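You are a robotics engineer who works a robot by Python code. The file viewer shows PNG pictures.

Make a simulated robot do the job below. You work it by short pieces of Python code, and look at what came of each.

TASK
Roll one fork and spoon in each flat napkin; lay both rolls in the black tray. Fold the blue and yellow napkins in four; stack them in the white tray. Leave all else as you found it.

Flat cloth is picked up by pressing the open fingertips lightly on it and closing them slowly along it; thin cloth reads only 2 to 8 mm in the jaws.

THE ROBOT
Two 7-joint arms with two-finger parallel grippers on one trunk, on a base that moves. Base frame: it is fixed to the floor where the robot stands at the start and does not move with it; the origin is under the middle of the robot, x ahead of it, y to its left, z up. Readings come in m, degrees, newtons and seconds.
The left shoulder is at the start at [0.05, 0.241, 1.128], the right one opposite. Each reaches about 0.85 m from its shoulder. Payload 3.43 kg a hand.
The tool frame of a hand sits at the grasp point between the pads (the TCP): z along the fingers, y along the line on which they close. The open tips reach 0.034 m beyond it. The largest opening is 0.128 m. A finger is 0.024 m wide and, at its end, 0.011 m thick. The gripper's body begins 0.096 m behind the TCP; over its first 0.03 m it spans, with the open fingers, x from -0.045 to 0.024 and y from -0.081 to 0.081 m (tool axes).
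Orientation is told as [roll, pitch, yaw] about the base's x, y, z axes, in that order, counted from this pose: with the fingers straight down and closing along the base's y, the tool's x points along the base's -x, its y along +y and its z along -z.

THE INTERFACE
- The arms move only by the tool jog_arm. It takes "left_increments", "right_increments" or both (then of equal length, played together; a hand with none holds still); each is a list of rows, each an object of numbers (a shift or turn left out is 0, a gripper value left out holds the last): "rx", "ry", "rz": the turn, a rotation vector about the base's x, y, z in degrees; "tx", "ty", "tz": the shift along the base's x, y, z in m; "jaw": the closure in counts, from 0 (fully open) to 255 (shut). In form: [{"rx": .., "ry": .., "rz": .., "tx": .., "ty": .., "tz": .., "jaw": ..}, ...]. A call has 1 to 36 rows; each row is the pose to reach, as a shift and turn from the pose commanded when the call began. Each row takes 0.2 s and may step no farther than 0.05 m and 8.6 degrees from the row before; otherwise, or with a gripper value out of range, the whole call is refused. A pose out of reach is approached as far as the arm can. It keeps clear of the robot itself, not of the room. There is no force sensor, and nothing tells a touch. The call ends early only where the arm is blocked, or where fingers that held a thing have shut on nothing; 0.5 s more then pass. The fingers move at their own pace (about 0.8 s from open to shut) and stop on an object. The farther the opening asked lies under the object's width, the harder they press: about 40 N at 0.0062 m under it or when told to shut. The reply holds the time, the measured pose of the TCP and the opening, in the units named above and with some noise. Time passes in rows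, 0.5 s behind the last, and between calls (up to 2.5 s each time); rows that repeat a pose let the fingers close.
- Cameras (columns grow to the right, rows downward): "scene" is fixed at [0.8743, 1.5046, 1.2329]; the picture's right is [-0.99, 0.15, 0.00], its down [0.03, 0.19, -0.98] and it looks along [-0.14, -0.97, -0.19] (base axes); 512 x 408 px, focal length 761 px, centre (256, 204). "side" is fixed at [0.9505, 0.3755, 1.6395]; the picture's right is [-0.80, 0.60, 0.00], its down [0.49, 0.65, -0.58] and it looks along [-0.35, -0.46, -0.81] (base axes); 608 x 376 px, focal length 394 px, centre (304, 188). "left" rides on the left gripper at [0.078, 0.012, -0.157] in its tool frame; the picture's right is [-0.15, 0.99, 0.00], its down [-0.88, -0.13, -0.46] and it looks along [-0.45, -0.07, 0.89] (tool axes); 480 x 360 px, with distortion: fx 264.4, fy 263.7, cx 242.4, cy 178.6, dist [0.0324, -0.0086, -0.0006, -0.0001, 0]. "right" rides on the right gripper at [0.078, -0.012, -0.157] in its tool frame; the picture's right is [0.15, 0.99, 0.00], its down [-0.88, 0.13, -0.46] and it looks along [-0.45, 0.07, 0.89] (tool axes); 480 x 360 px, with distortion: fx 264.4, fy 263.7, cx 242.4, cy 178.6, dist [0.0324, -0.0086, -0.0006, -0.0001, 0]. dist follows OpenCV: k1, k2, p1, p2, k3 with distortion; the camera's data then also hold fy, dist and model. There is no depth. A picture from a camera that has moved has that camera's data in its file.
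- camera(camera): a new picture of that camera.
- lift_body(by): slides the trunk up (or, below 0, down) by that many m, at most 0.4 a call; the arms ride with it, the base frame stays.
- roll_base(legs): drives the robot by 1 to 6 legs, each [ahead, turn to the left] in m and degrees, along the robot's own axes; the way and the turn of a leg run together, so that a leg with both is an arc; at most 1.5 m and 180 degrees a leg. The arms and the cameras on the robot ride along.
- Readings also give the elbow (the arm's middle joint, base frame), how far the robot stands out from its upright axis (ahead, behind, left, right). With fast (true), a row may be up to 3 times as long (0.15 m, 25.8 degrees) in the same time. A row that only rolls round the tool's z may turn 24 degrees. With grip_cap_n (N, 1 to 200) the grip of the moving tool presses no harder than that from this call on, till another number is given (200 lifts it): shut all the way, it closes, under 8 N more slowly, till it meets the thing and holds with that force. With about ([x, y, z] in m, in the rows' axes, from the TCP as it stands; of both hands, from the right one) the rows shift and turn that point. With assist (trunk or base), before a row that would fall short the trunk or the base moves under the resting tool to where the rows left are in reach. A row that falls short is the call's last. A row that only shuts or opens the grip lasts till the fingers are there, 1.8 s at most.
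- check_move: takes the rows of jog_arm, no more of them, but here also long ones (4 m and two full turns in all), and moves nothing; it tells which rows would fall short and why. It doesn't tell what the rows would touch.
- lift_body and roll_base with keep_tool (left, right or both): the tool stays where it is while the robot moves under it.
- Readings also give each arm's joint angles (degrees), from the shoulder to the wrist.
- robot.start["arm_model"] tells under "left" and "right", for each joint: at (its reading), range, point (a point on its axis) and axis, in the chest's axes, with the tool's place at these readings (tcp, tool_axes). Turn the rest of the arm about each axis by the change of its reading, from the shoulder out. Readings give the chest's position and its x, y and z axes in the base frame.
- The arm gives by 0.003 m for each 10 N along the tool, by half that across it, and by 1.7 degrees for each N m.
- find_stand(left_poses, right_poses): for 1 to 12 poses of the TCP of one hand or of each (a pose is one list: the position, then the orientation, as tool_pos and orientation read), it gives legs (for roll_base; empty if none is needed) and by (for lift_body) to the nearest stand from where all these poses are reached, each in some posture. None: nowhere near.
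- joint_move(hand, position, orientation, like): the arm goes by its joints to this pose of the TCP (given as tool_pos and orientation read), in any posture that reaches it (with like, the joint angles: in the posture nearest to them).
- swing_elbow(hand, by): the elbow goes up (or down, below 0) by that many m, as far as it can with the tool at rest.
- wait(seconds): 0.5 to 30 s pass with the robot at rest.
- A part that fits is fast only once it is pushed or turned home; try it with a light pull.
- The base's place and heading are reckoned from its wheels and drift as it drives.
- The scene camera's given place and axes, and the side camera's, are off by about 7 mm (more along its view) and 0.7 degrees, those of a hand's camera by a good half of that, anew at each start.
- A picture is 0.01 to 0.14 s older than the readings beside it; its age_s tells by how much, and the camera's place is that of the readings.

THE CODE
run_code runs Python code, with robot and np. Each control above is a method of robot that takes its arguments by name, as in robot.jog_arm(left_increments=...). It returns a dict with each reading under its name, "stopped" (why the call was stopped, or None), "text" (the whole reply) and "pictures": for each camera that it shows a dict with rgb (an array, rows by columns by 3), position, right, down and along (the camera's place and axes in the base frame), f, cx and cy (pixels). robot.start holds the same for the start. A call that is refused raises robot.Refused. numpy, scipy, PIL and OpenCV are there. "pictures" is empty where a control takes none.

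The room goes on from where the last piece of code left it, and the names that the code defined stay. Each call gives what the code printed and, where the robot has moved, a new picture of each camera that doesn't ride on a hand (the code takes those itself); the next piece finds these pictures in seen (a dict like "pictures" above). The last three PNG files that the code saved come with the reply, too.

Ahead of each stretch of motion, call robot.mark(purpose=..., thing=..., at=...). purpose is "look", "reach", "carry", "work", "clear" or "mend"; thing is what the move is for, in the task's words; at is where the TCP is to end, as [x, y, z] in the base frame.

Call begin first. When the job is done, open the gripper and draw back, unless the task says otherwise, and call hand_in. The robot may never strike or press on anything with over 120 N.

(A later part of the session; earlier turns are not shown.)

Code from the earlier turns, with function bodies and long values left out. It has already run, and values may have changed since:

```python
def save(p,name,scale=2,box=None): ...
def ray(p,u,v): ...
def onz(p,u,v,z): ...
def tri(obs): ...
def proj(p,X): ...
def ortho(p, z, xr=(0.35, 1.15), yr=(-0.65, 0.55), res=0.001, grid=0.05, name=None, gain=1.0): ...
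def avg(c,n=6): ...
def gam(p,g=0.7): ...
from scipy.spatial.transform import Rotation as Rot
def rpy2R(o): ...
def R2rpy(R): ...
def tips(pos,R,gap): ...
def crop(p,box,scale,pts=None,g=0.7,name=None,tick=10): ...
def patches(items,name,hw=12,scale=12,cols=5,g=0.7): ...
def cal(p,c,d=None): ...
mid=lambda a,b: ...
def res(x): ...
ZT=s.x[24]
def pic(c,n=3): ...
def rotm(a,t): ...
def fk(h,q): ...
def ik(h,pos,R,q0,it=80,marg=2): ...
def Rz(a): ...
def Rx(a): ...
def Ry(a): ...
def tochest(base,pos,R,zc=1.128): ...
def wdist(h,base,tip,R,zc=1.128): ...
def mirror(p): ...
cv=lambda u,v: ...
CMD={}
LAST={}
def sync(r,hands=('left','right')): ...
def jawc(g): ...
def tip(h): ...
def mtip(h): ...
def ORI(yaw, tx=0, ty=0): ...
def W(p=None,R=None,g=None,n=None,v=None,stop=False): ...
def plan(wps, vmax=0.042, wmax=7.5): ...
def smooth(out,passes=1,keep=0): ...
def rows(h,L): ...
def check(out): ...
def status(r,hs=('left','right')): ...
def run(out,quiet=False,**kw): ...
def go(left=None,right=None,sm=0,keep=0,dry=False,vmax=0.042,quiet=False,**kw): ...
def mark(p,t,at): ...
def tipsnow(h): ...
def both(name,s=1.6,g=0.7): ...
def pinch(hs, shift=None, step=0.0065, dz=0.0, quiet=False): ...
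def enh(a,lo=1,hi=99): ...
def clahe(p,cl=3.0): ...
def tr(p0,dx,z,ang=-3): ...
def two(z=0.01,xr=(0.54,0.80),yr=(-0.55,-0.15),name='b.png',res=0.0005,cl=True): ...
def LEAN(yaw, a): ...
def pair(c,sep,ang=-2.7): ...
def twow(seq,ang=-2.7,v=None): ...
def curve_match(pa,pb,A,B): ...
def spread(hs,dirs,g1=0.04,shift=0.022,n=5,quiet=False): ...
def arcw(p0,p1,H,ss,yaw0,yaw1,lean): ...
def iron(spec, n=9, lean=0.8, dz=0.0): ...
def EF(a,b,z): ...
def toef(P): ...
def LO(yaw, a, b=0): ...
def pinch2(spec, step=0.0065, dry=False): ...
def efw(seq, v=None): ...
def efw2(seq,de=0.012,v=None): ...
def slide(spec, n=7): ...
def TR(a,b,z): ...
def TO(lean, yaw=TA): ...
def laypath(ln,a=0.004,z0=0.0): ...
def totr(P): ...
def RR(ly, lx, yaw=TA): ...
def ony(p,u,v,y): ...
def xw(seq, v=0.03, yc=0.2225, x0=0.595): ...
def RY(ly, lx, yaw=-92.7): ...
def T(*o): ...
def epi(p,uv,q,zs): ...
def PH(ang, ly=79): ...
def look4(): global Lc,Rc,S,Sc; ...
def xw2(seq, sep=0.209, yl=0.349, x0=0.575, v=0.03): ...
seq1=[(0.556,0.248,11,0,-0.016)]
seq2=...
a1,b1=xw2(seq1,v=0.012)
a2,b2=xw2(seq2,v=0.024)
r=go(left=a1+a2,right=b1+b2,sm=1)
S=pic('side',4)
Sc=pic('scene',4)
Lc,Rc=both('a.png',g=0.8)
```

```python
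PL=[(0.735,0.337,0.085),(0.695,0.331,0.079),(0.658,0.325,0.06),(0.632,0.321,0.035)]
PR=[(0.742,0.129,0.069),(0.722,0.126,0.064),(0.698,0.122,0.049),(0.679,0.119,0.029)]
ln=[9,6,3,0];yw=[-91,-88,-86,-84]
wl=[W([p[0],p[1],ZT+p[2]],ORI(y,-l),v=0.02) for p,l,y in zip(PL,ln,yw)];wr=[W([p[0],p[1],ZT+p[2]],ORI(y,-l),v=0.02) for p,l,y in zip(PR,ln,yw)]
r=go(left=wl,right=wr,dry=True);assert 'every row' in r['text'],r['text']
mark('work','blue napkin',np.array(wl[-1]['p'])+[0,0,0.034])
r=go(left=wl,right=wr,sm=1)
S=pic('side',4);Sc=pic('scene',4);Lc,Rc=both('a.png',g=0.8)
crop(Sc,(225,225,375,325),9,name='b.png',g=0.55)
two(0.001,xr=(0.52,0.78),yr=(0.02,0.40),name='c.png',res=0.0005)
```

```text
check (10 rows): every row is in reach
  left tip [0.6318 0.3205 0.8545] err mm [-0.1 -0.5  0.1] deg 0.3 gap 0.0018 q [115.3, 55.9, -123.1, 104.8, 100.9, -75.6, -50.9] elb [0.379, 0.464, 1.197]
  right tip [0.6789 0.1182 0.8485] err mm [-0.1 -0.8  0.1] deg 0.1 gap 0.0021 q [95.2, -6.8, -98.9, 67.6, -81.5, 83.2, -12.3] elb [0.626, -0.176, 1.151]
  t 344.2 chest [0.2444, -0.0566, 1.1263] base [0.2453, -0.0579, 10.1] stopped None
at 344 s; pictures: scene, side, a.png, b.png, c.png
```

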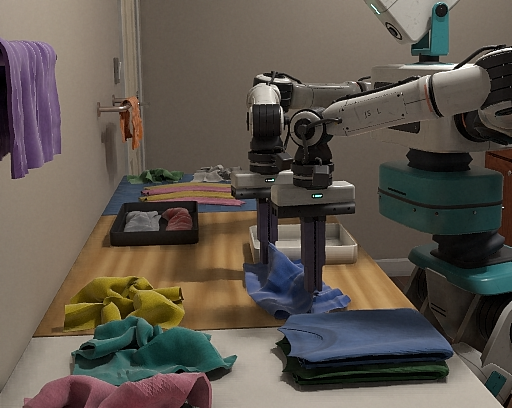

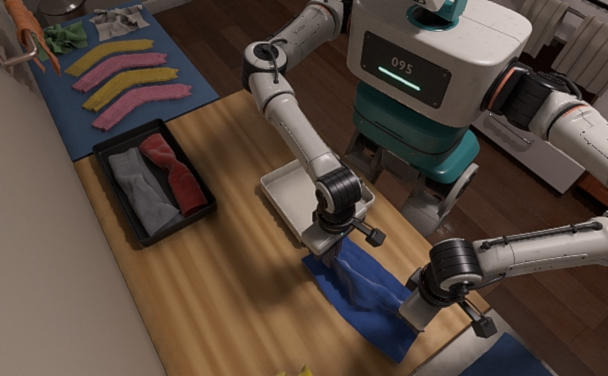

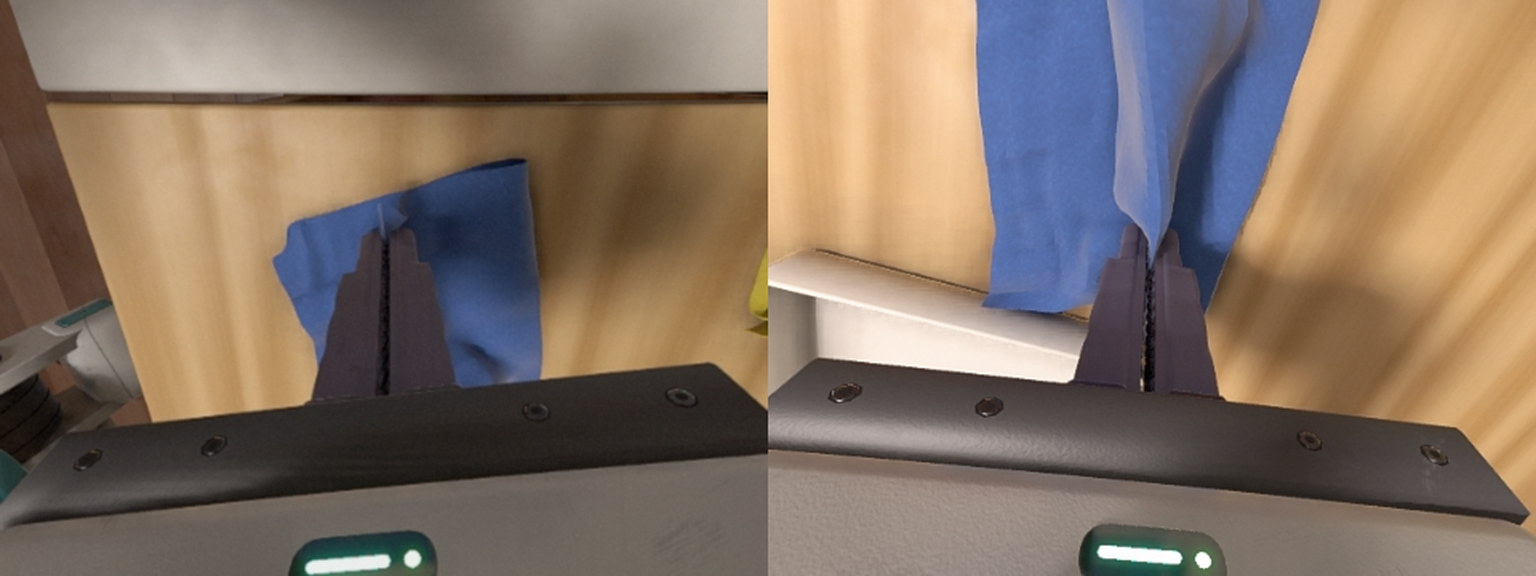

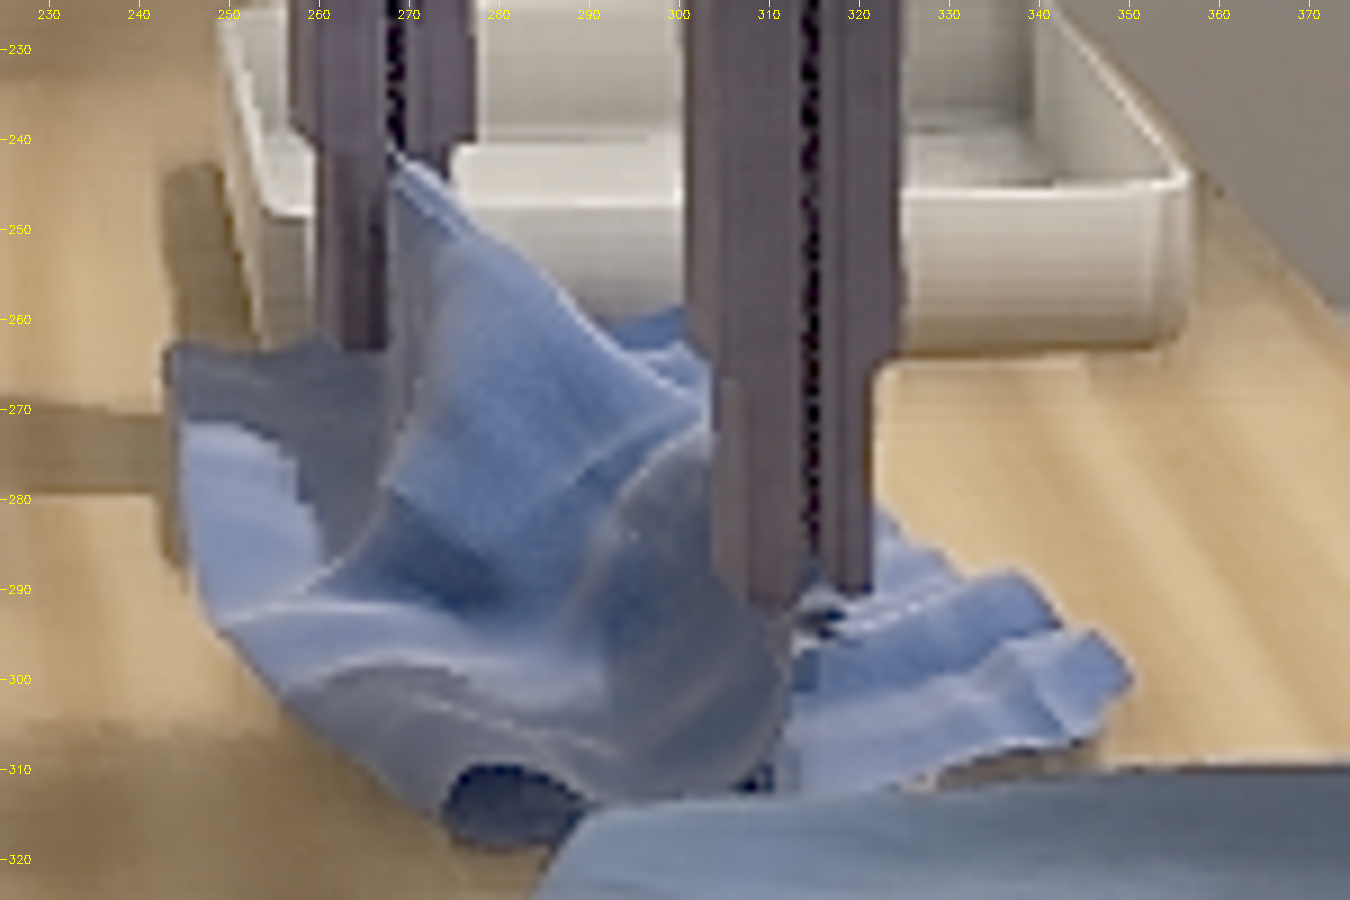

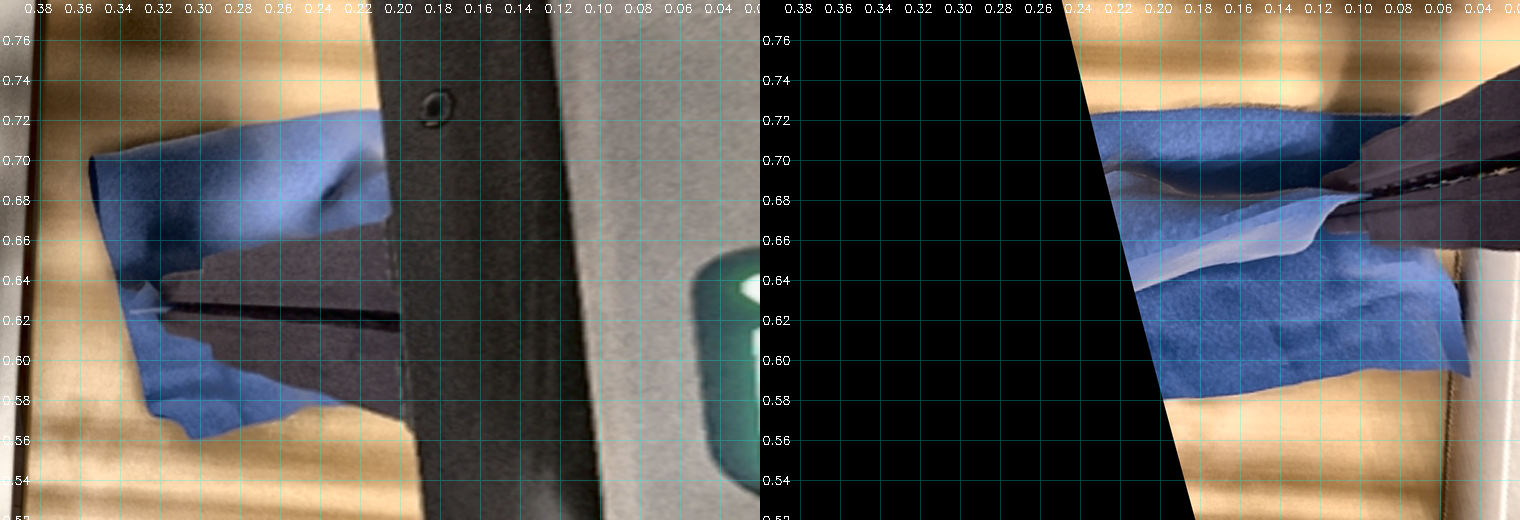

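```python
Rf=ORI(-84)
wl=[W([0.617,0.319,ZT+0.016],Rf,n=2),W([0.6115,0.318,0.8212],Rf,n=2)];wr=[W([0.661,0.117,ZT+0.015],Rf,n=2),W([0.654,0.116,0.8212],Rf,n=2)]
mark('work','blue napkin',np.array(wl[-1]['p'])+[0,0,0.034])
r=go(left=wl,right=wr)
dm=np.array([-np.cos(np.radians(7)),-np.sin(np.radians(7)),0])
def spread2(spec,n=8):
    # spec {hand:(g1,dir,lean,z)}: one finger pins at height z, the other slides along dir, raised by the lean
    out={}
    for h,(g1,d,lean,z) in spec.items():
        g0=LAST[h+'_finger_gap'];gl=list(np.linspace(g0,g1,n+1)[1:])+[g1];fr=[0]+list(np.linspace(0,1,n+1)[1:]);t0=tip(h).copy();t0[2]=z
        R=Rot.from_rotvec(np.radians(lean)*np.cross([0,0,1],-d)).as_matrix()@CMD[h]['R']
        out[h]=[(t0+d*(g1-g0)/2*s+[0,0,np.sin(np.radians(lean))*((g0+(g1-g0)*s)/2+0.008)]-R[:,2]*0.034,R,jawc(g)) for g,s in zip(gl,fr)]
    return run(out)
r=spread2({'left':(0.046,dm,0.1,0.8205),'right':(0.07,dm,2.0,0.8208)})
S=pic('side',4);Sc=pic('scene',4);Lc,Rc=both('a.png',g=0.8)
crop(Sc,(225,225,375,325),9,name='b.png',g=0.55)
two(0.002,xr=(0.52,0.78),yr=(0.02,0.40),name='c.png',res=0.0005)
```

```text
left tip [0.6128 0.3173 0.8238] err mm [ 1.2 -0.8  2.6] deg 0.2 gap 0.0018 q [110.0, 59.2, -121.3, 109.4, 95.1, -73.7, -47.7] elb [0.369, 0.472, 1.176]
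  right tip [0.654  0.1154 0.8215] err mm [-0.1 -0.6  0.3] deg 0.1 gap 0.0021 q [93.3, -6.0, -100.9, 73.6, -83.7, 80.2, -7.0] elb [0.628, -0.18, 1.14]
  t 345.6 chest [0.2441, -0.057, 1.1267] base [0.2453, -0.0579, 10.1] stopped None
  left tip [0.5904 0.3142 0.8219] err mm [ 0.8 -1.2  1.3] deg 0.3 gap 0.0462 q [110.6, 62.5, -121.6, 114.7, 93.0, -74.3, -44.9] elb [0.353, 0.479, 1.172]
  right tip [0.6203 0.1115 0.8227] err mm [-0.1 -0.4  0.4] deg 0.2 gap 0.0693 q [93.5, -5.2, -100.3, 79.4, -82.8, 80.3, -2.2] elb [0.63, -0.184, 1.142]
  t 347.8 chest [0.2443, -0.0568, 1.1265] base [0.2453, -0.0579, 10.1] stopped None
at 348 s; pictures: scene, side, a.png, b.png, c.png
```

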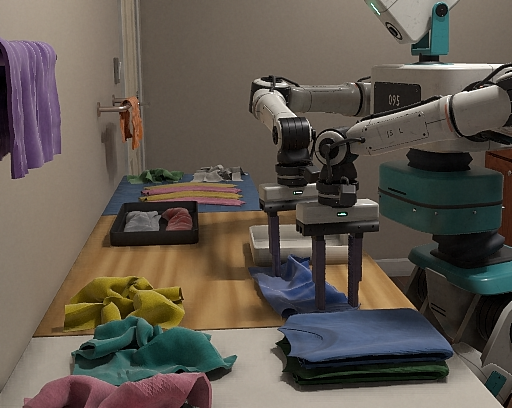

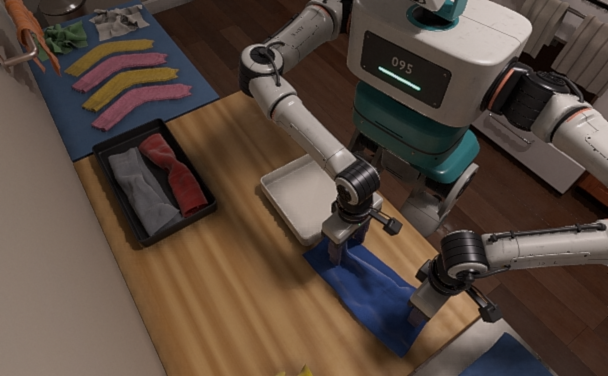

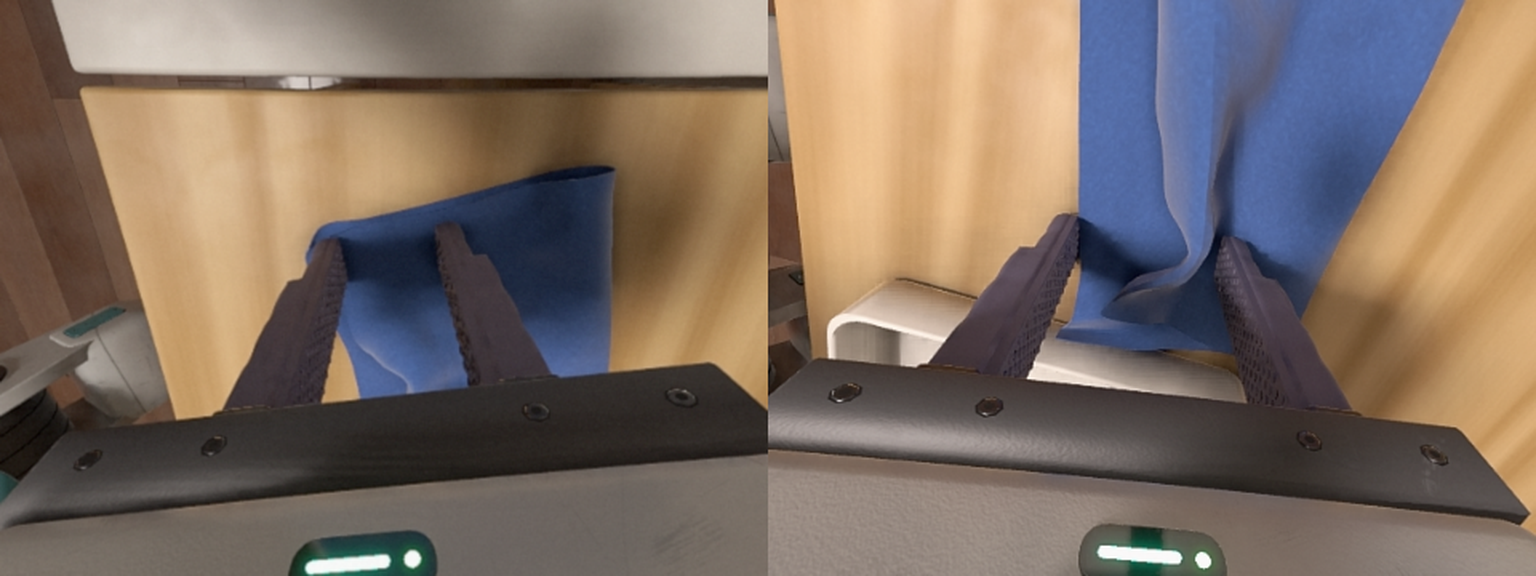

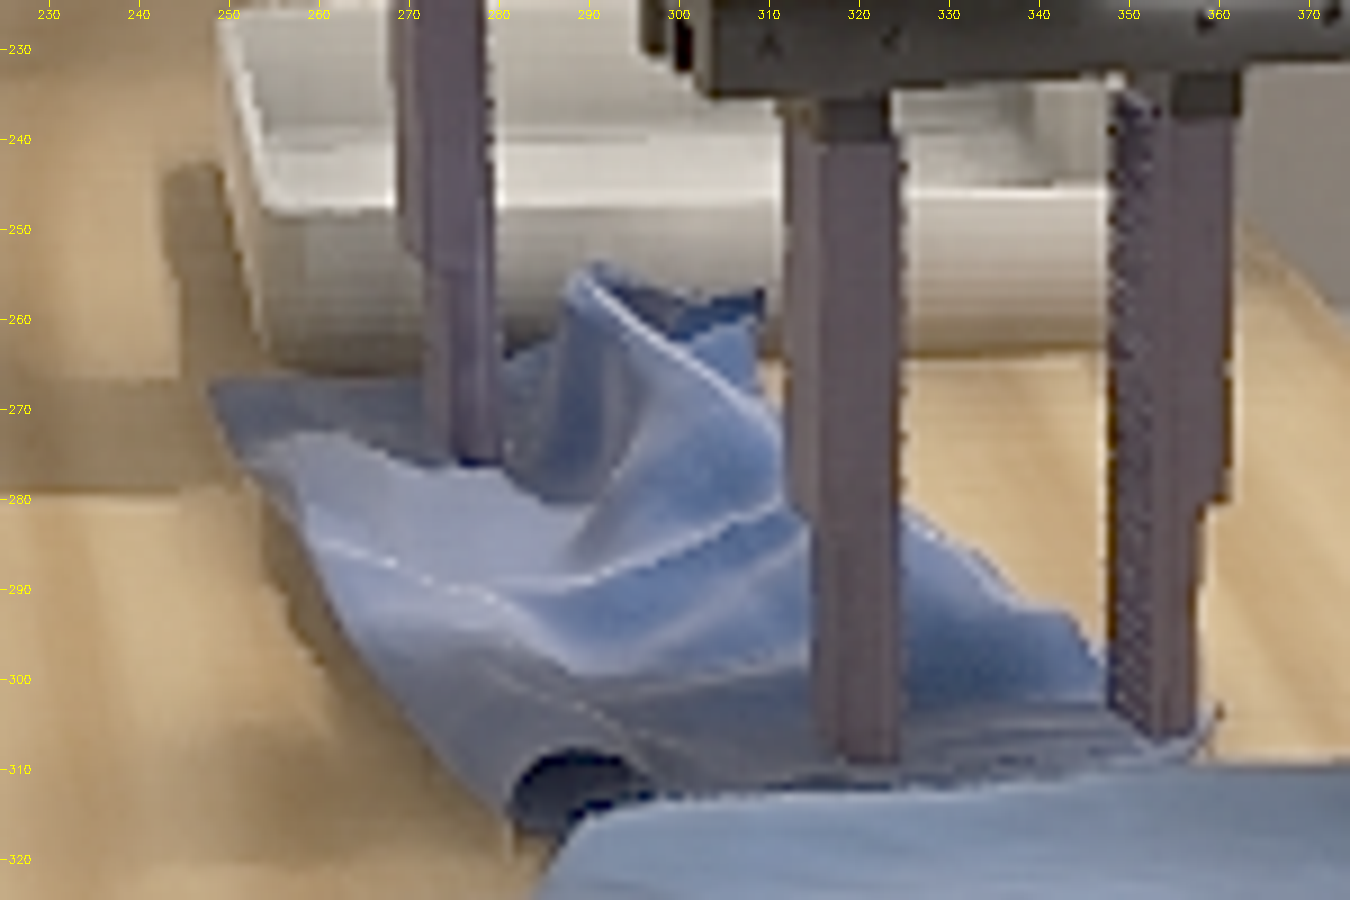

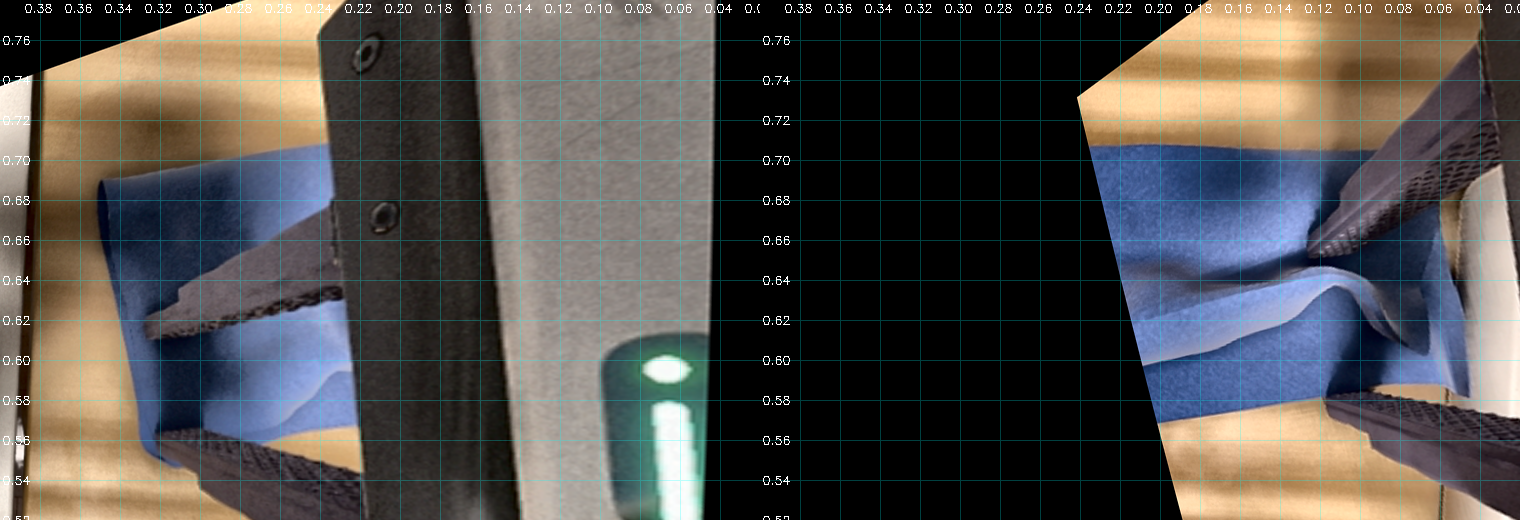

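```python
look4()
save(np.hstack([gam(Lc,0.7),gam(Rc,0.7)]),'a.png',1.7)
print(proj(S,np.array([[0.62,0.2,ZT]])),proj(Sc,np.array([[0.62,0.2,ZT]])))
save(gam(S,0.8),'b.png',2.2)
save(gam(Sc,0.8),'c.png',2.2)
```

```text
[[372.9658 280.5668]] [[305.8677 287.866 ]]
at 348 s; pictures: a.png, b.png, c.png
```

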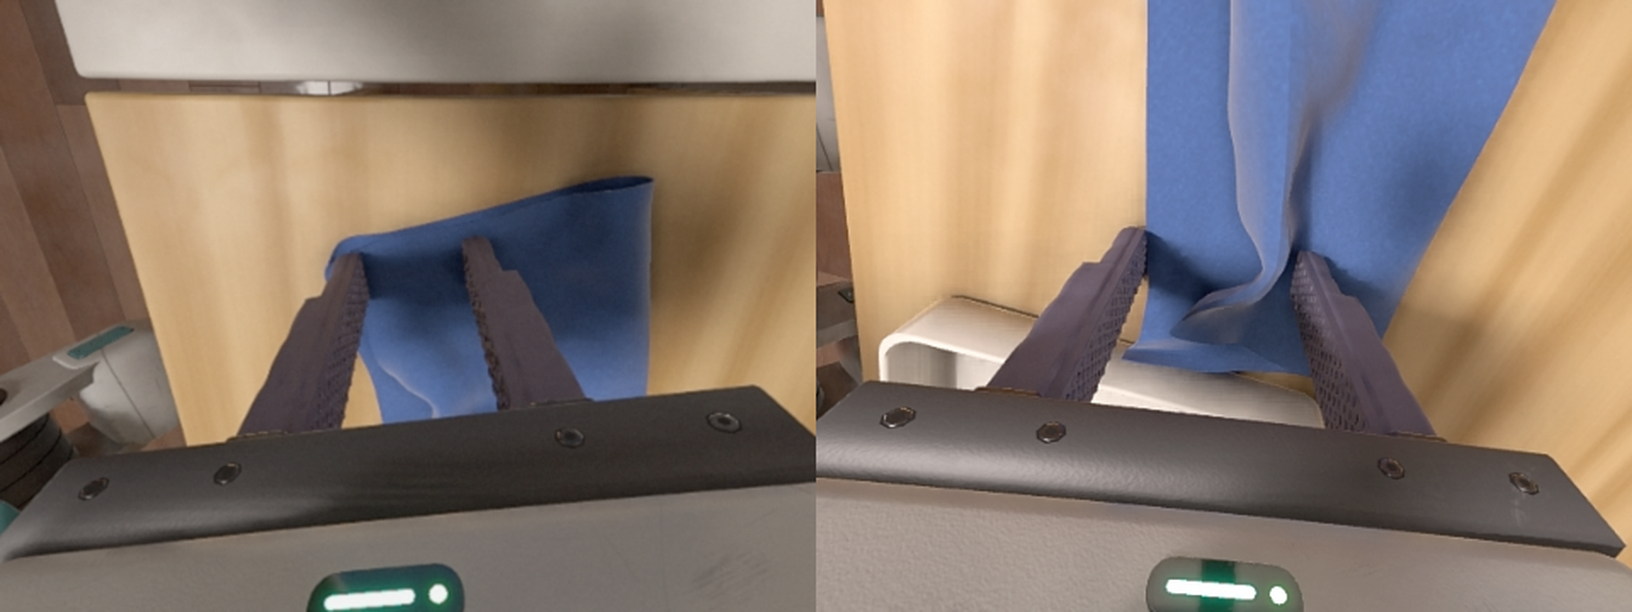

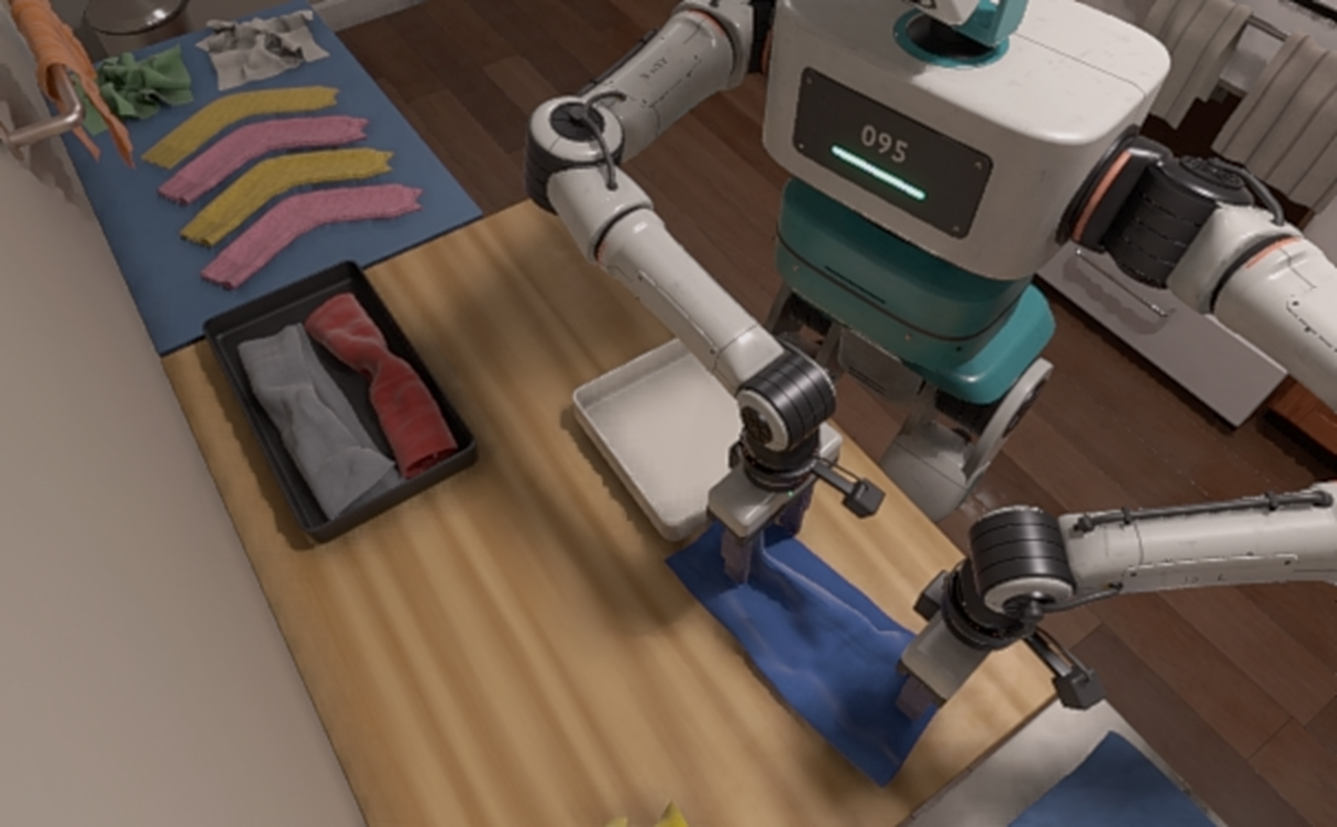

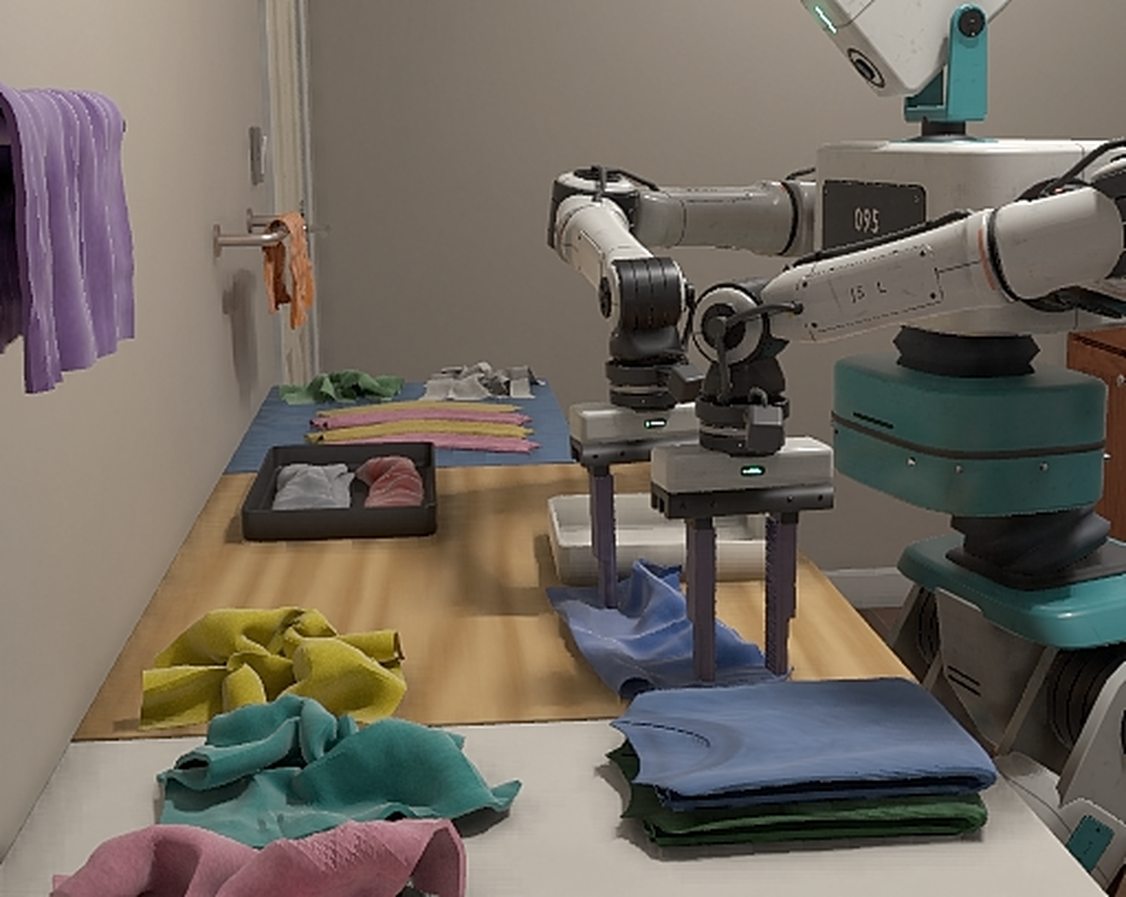

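```python
crop(clahe(Rc) ,(160,60,360,250),6,name='a.png',g=0.8)
crop(clahe(Sc),(235,235,375,325),9,name='b.png',g=0.8)
crop(clahe(S),(290,220,440,365),7,name='c.png',g=0.8)
print(mtip('left'),mtip('right'),LAST['left_finger_gap'],LAST['right_finger_gap'])
```

```text
[0.5904 0.3142 0.8219] [0.6203 0.1115 0.8227] 0.0462 0.0693
at 348 s; pictures: a.png, b.png, c.png
```

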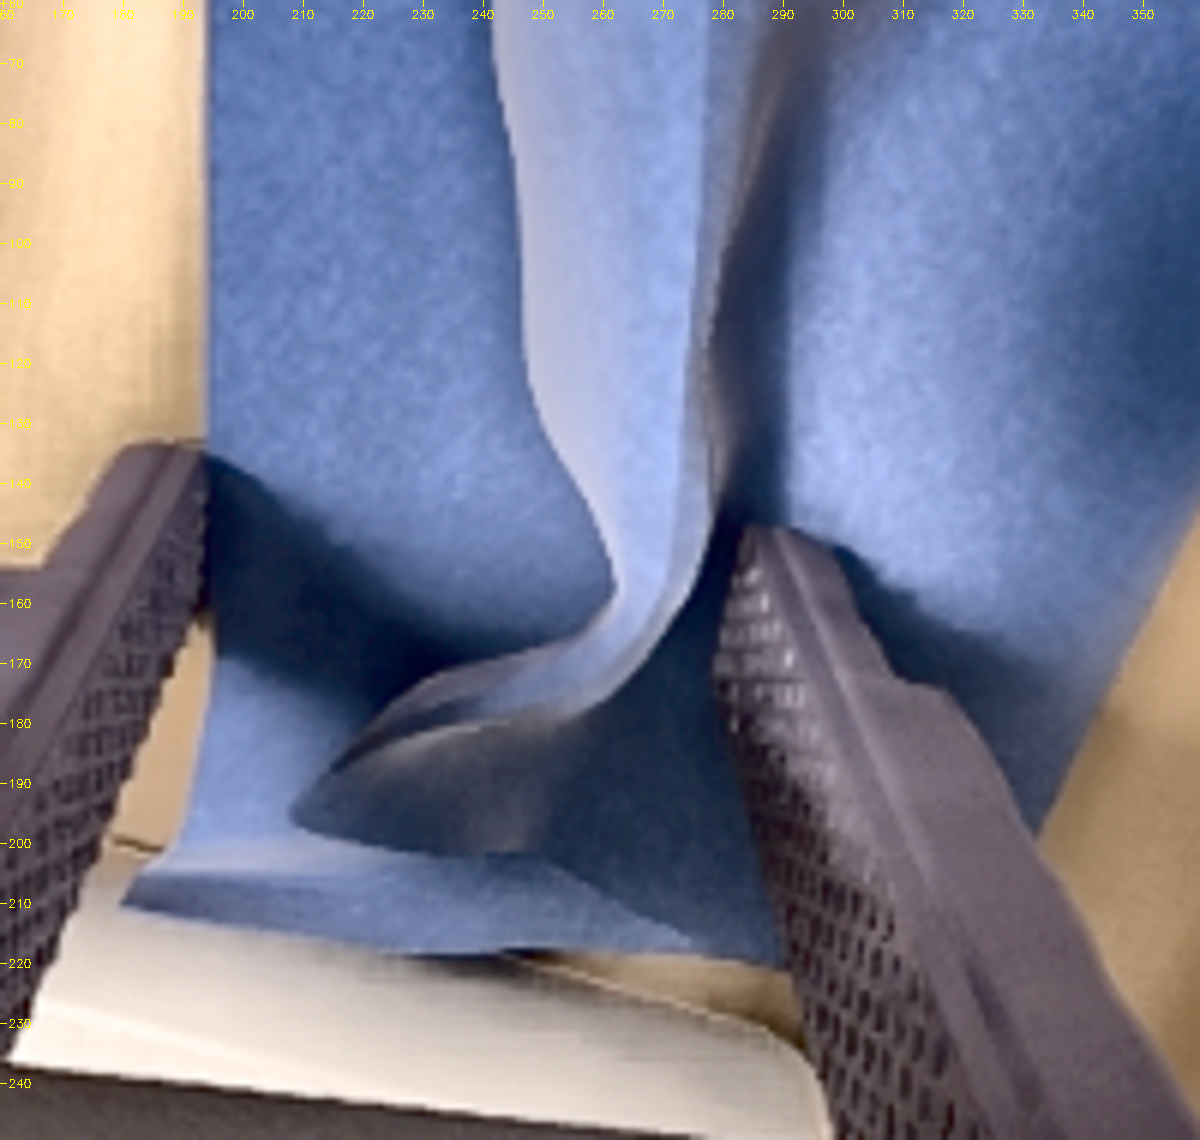

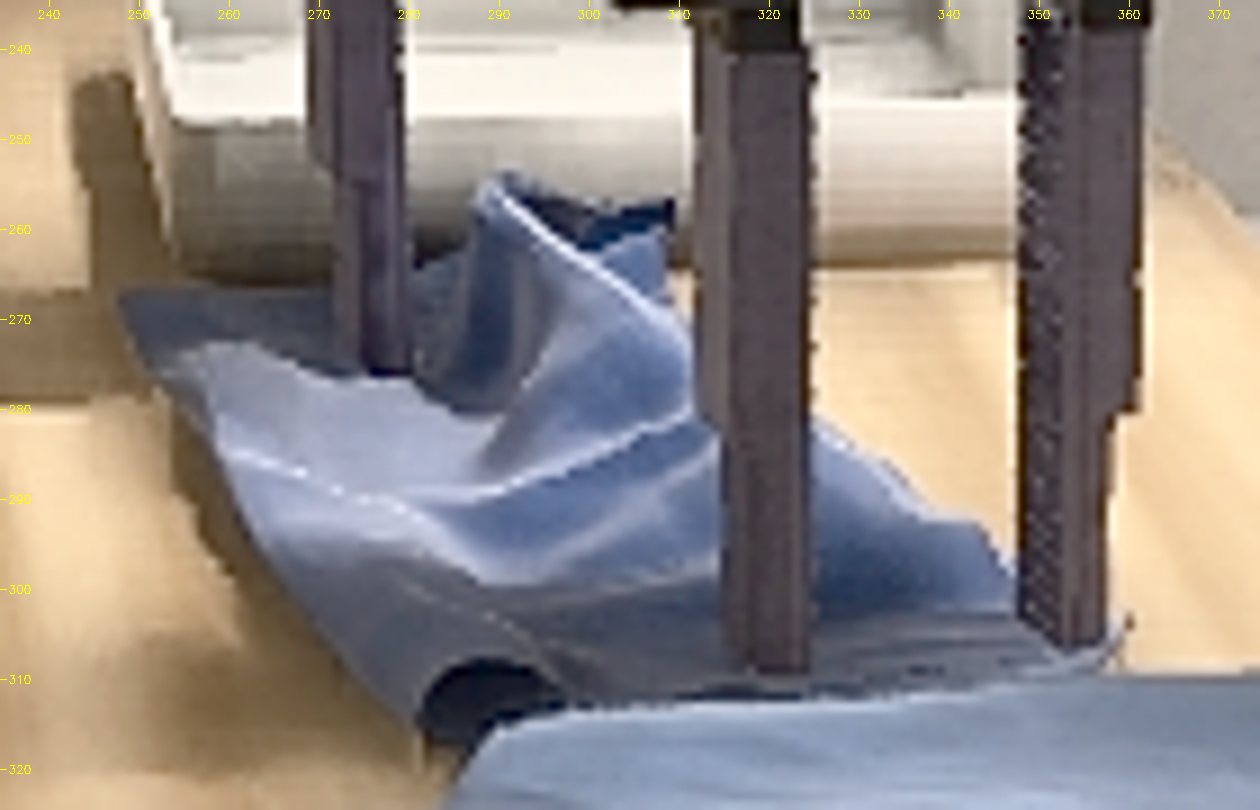

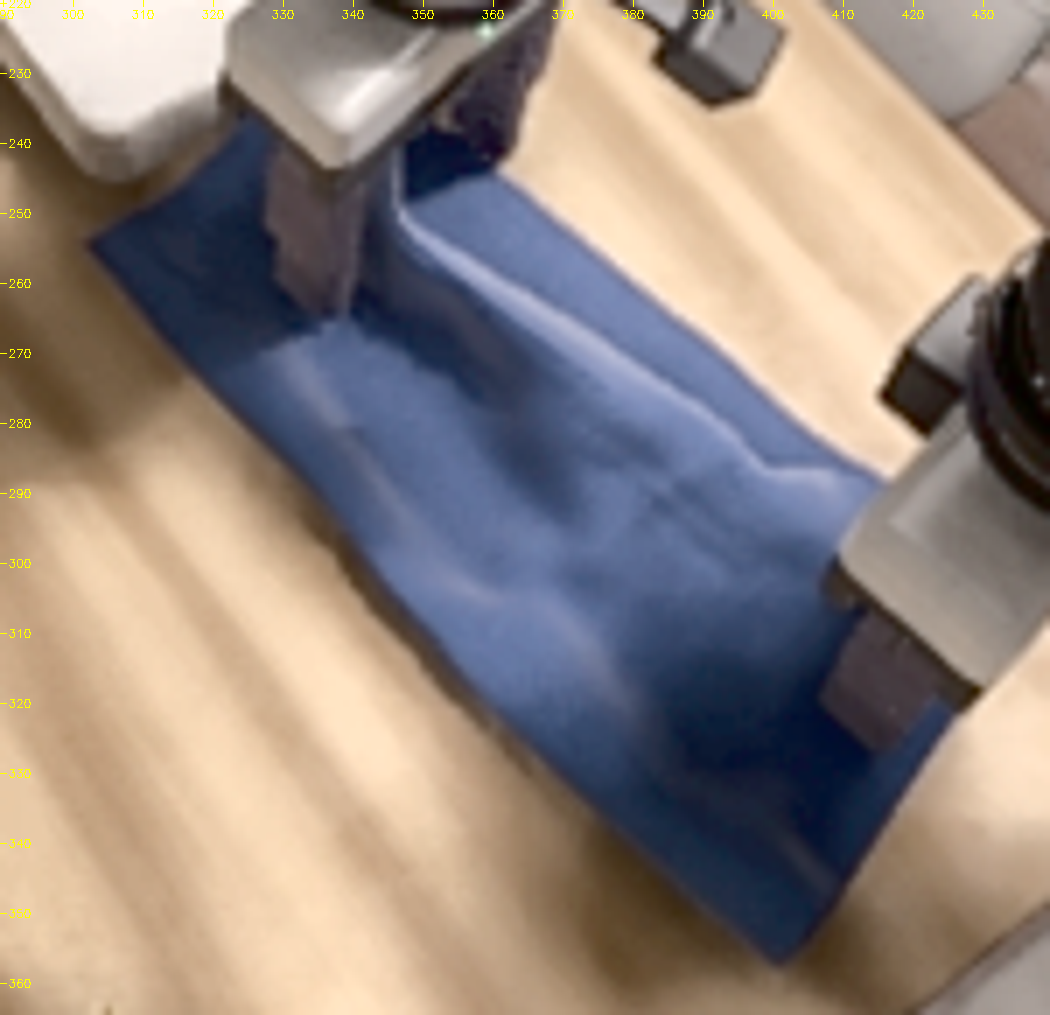

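```python
print('corner',T((Rc,208,196),(Sc,309,257)))
print('bottom corner',T((Rc,180,210),(Sc,308,261)))
for uv in [(262,158),(250,167),(230,172),(248,125),(243,60),(241,5),(250,202),(275,217)]:
    print(uv,[np.round(onz(Rc,*uv,ZT+z),3) for z in (0.002,0.012,0.024)])
# ridge: side ray vs right-camera ridge curve
rid=np.array([(278,5),(277,60),(276,100),(276,140),(273,160),(265,172),(255,178),(240,180),(222,186),(208,196)],float)
ridd=np.concatenate([np.linspace(a,b,12) for a,b in zip(rid[:-1],rid[1:])])
for s in [(347,250),(355,256),(365,262),(375,269),(385,276),(392,281),(397,286)]:
    best=min(((tri([(S,*s),(Rc,*q)]),q) for q in ridd),key=lambda t:np.sum(np.abs(t[0][1])))
    print(s,np.round(best[0][0]-[0,0,ZT],3),best[0][1],np.round(best[1]))
two(0.002,(0.52,0.76),(0.02,0.40),'a.png',0.0005)
```

```text
corner (array([0.5973, 0.0846, 0.0271]), [0.0065, 0.0065])
bottom corner (array([0.5841, 0.0503, 0.0082]), [0.0016, 0.0016])
(262, 158) [array([0.637, 0.113, 0.821]), array([0.636, 0.117, 0.831]), array([0.634, 0.121, 0.843])]
(250, 167) [array([0.63 , 0.103, 0.821]), array([0.629, 0.107, 0.831]), array([0.628, 0.112, 0.843])]
(230, 172) [array([0.616, 0.094, 0.821]), array([0.615, 0.099, 0.831]), array([0.615, 0.105, 0.843])]
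(248, 125) [array([0.62 , 0.135, 0.821]), array([0.619, 0.138, 0.831]), array([0.619, 0.141, 0.843])]
(243, 60) [array([0.605, 0.177, 0.821]), array([0.605, 0.178, 0.831]), array([0.606, 0.178, 0.843])]
(241, 5) [array([0.597, 0.206, 0.821]), array([0.597, 0.205, 0.831]), array([0.598, 0.204, 0.843])]
(250, 202) [array([0.639, 0.071, 0.821]), array([0.637, 0.077, 0.831]), array([0.635, 0.084, 0.843])]
(275, 217) [array([0.664, 0.061, 0.821]), array([0.661, 0.068, 0.831]), array([0.658, 0.076, 0.843])]
(347, 250) [0.636 0.125 0.047] [0.0001, 0.0001] [268. 168.]
(355, 256) [0.633 0.148 0.051] [0.0005, 0.0005] [276. 133.]
(365, 262) [0.626 0.171 0.052] [0.0, 0.0] [276.  89.]
(375, 269) [0.619 0.195 0.05 ] [0.0002, 0.0002] [277.  35.]
(385, 276) [0.613 0.212 0.041] [0.006, 0.006] [278.   5.]
(392, 281) [0.609 0.22  0.032] [0.0141, 0.0141] [278.   5.]
(397, 286) [0.607 0.227 0.021] [0.0203, 0.0203] [278.   5.]
at 348 s; pictures: a.png
```

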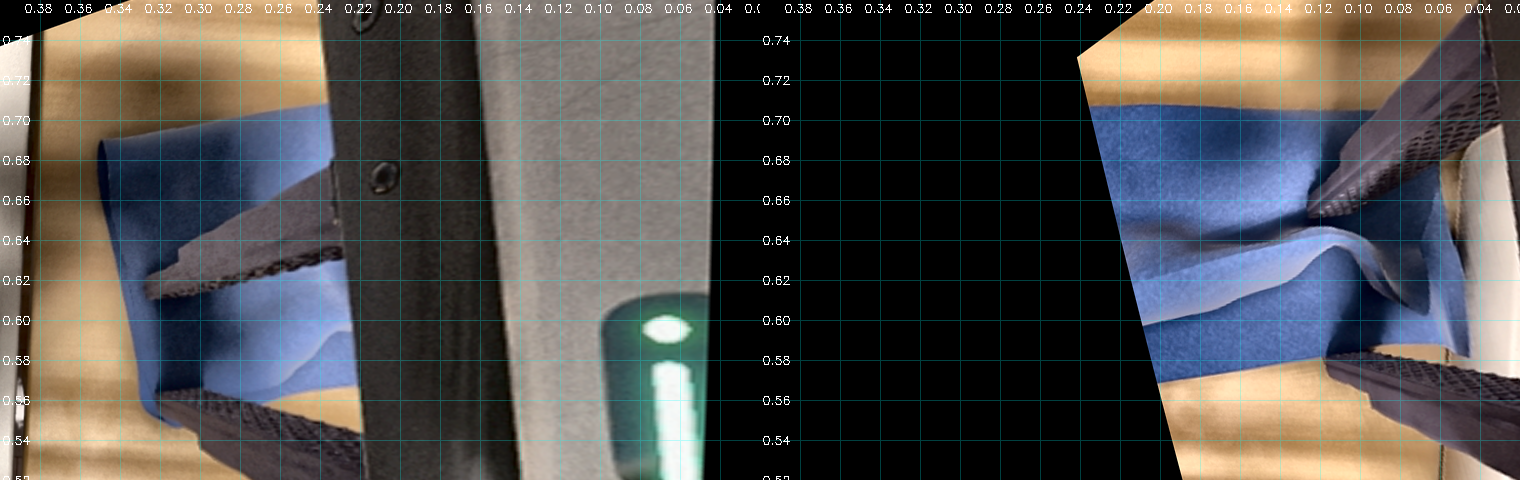

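```python
ds=np.array([-0.12,0.993,0])
tl=tip('left');tr_=tip('right')
Lw=[W(tl+ds*0.002,n=2),W(tl+ds*0.014,n=3),W(tl+ds*0.026,n=4)]
Rw=[W(tr_+[0.002,0,0.03],n=2),W([0.618,0.116,ZT+0.062],ORI(-102),g=0.06,n=3),W([0.608,0.122,ZT+0.062],ORI(-130),g=0.045,n=4)]
r=go(left=Lw,right=Rw,dry=True);print(r['text'][:300])
if 'every row' in r['text']:
    mark('reach','blue napkin',[0.608,0.122,ZT+0.096])
    go(left=Lw,right=Rw)
    look4()
    crop(clahe(Rc) ,(120,20,380,250),4.5,name='a.png',g=0.8)
    crop(clahe(Sc),(235,235,375,325),9,name='b.png',g=0.8)
    crop(clahe(S),(290,220,450,375),6.5,name='c.png',g=0.8)
```

```text
check (9 rows): every row is in reach
every row is in reach
  left tip [0.5862 0.3401 0.8219] err mm [-0.3 -1.1  1.3] deg 0.2 gap 0.0462 q [110.8, 66.3, -121.6, 113.2, 92.7, -75.5, -49.8] elb [0.334, 0.486, 1.166]
  right tip [0.608  0.1218 0.8822] err mm [ 0.  -0.2  0.8] deg 0.1 gap 0.0453 q [102.7, -6.9, -99.1, 81.0, -75.9, 81.7, 46.2] elb [0.62, -0.176, 1.19]
  t 350.0 chest [0.2442, -0.0569, 1.1263] base [0.2453, -0.0579, 10.1] stopped None
at 350 s; pictures: scene, side, a.png, b.png, c.png
```

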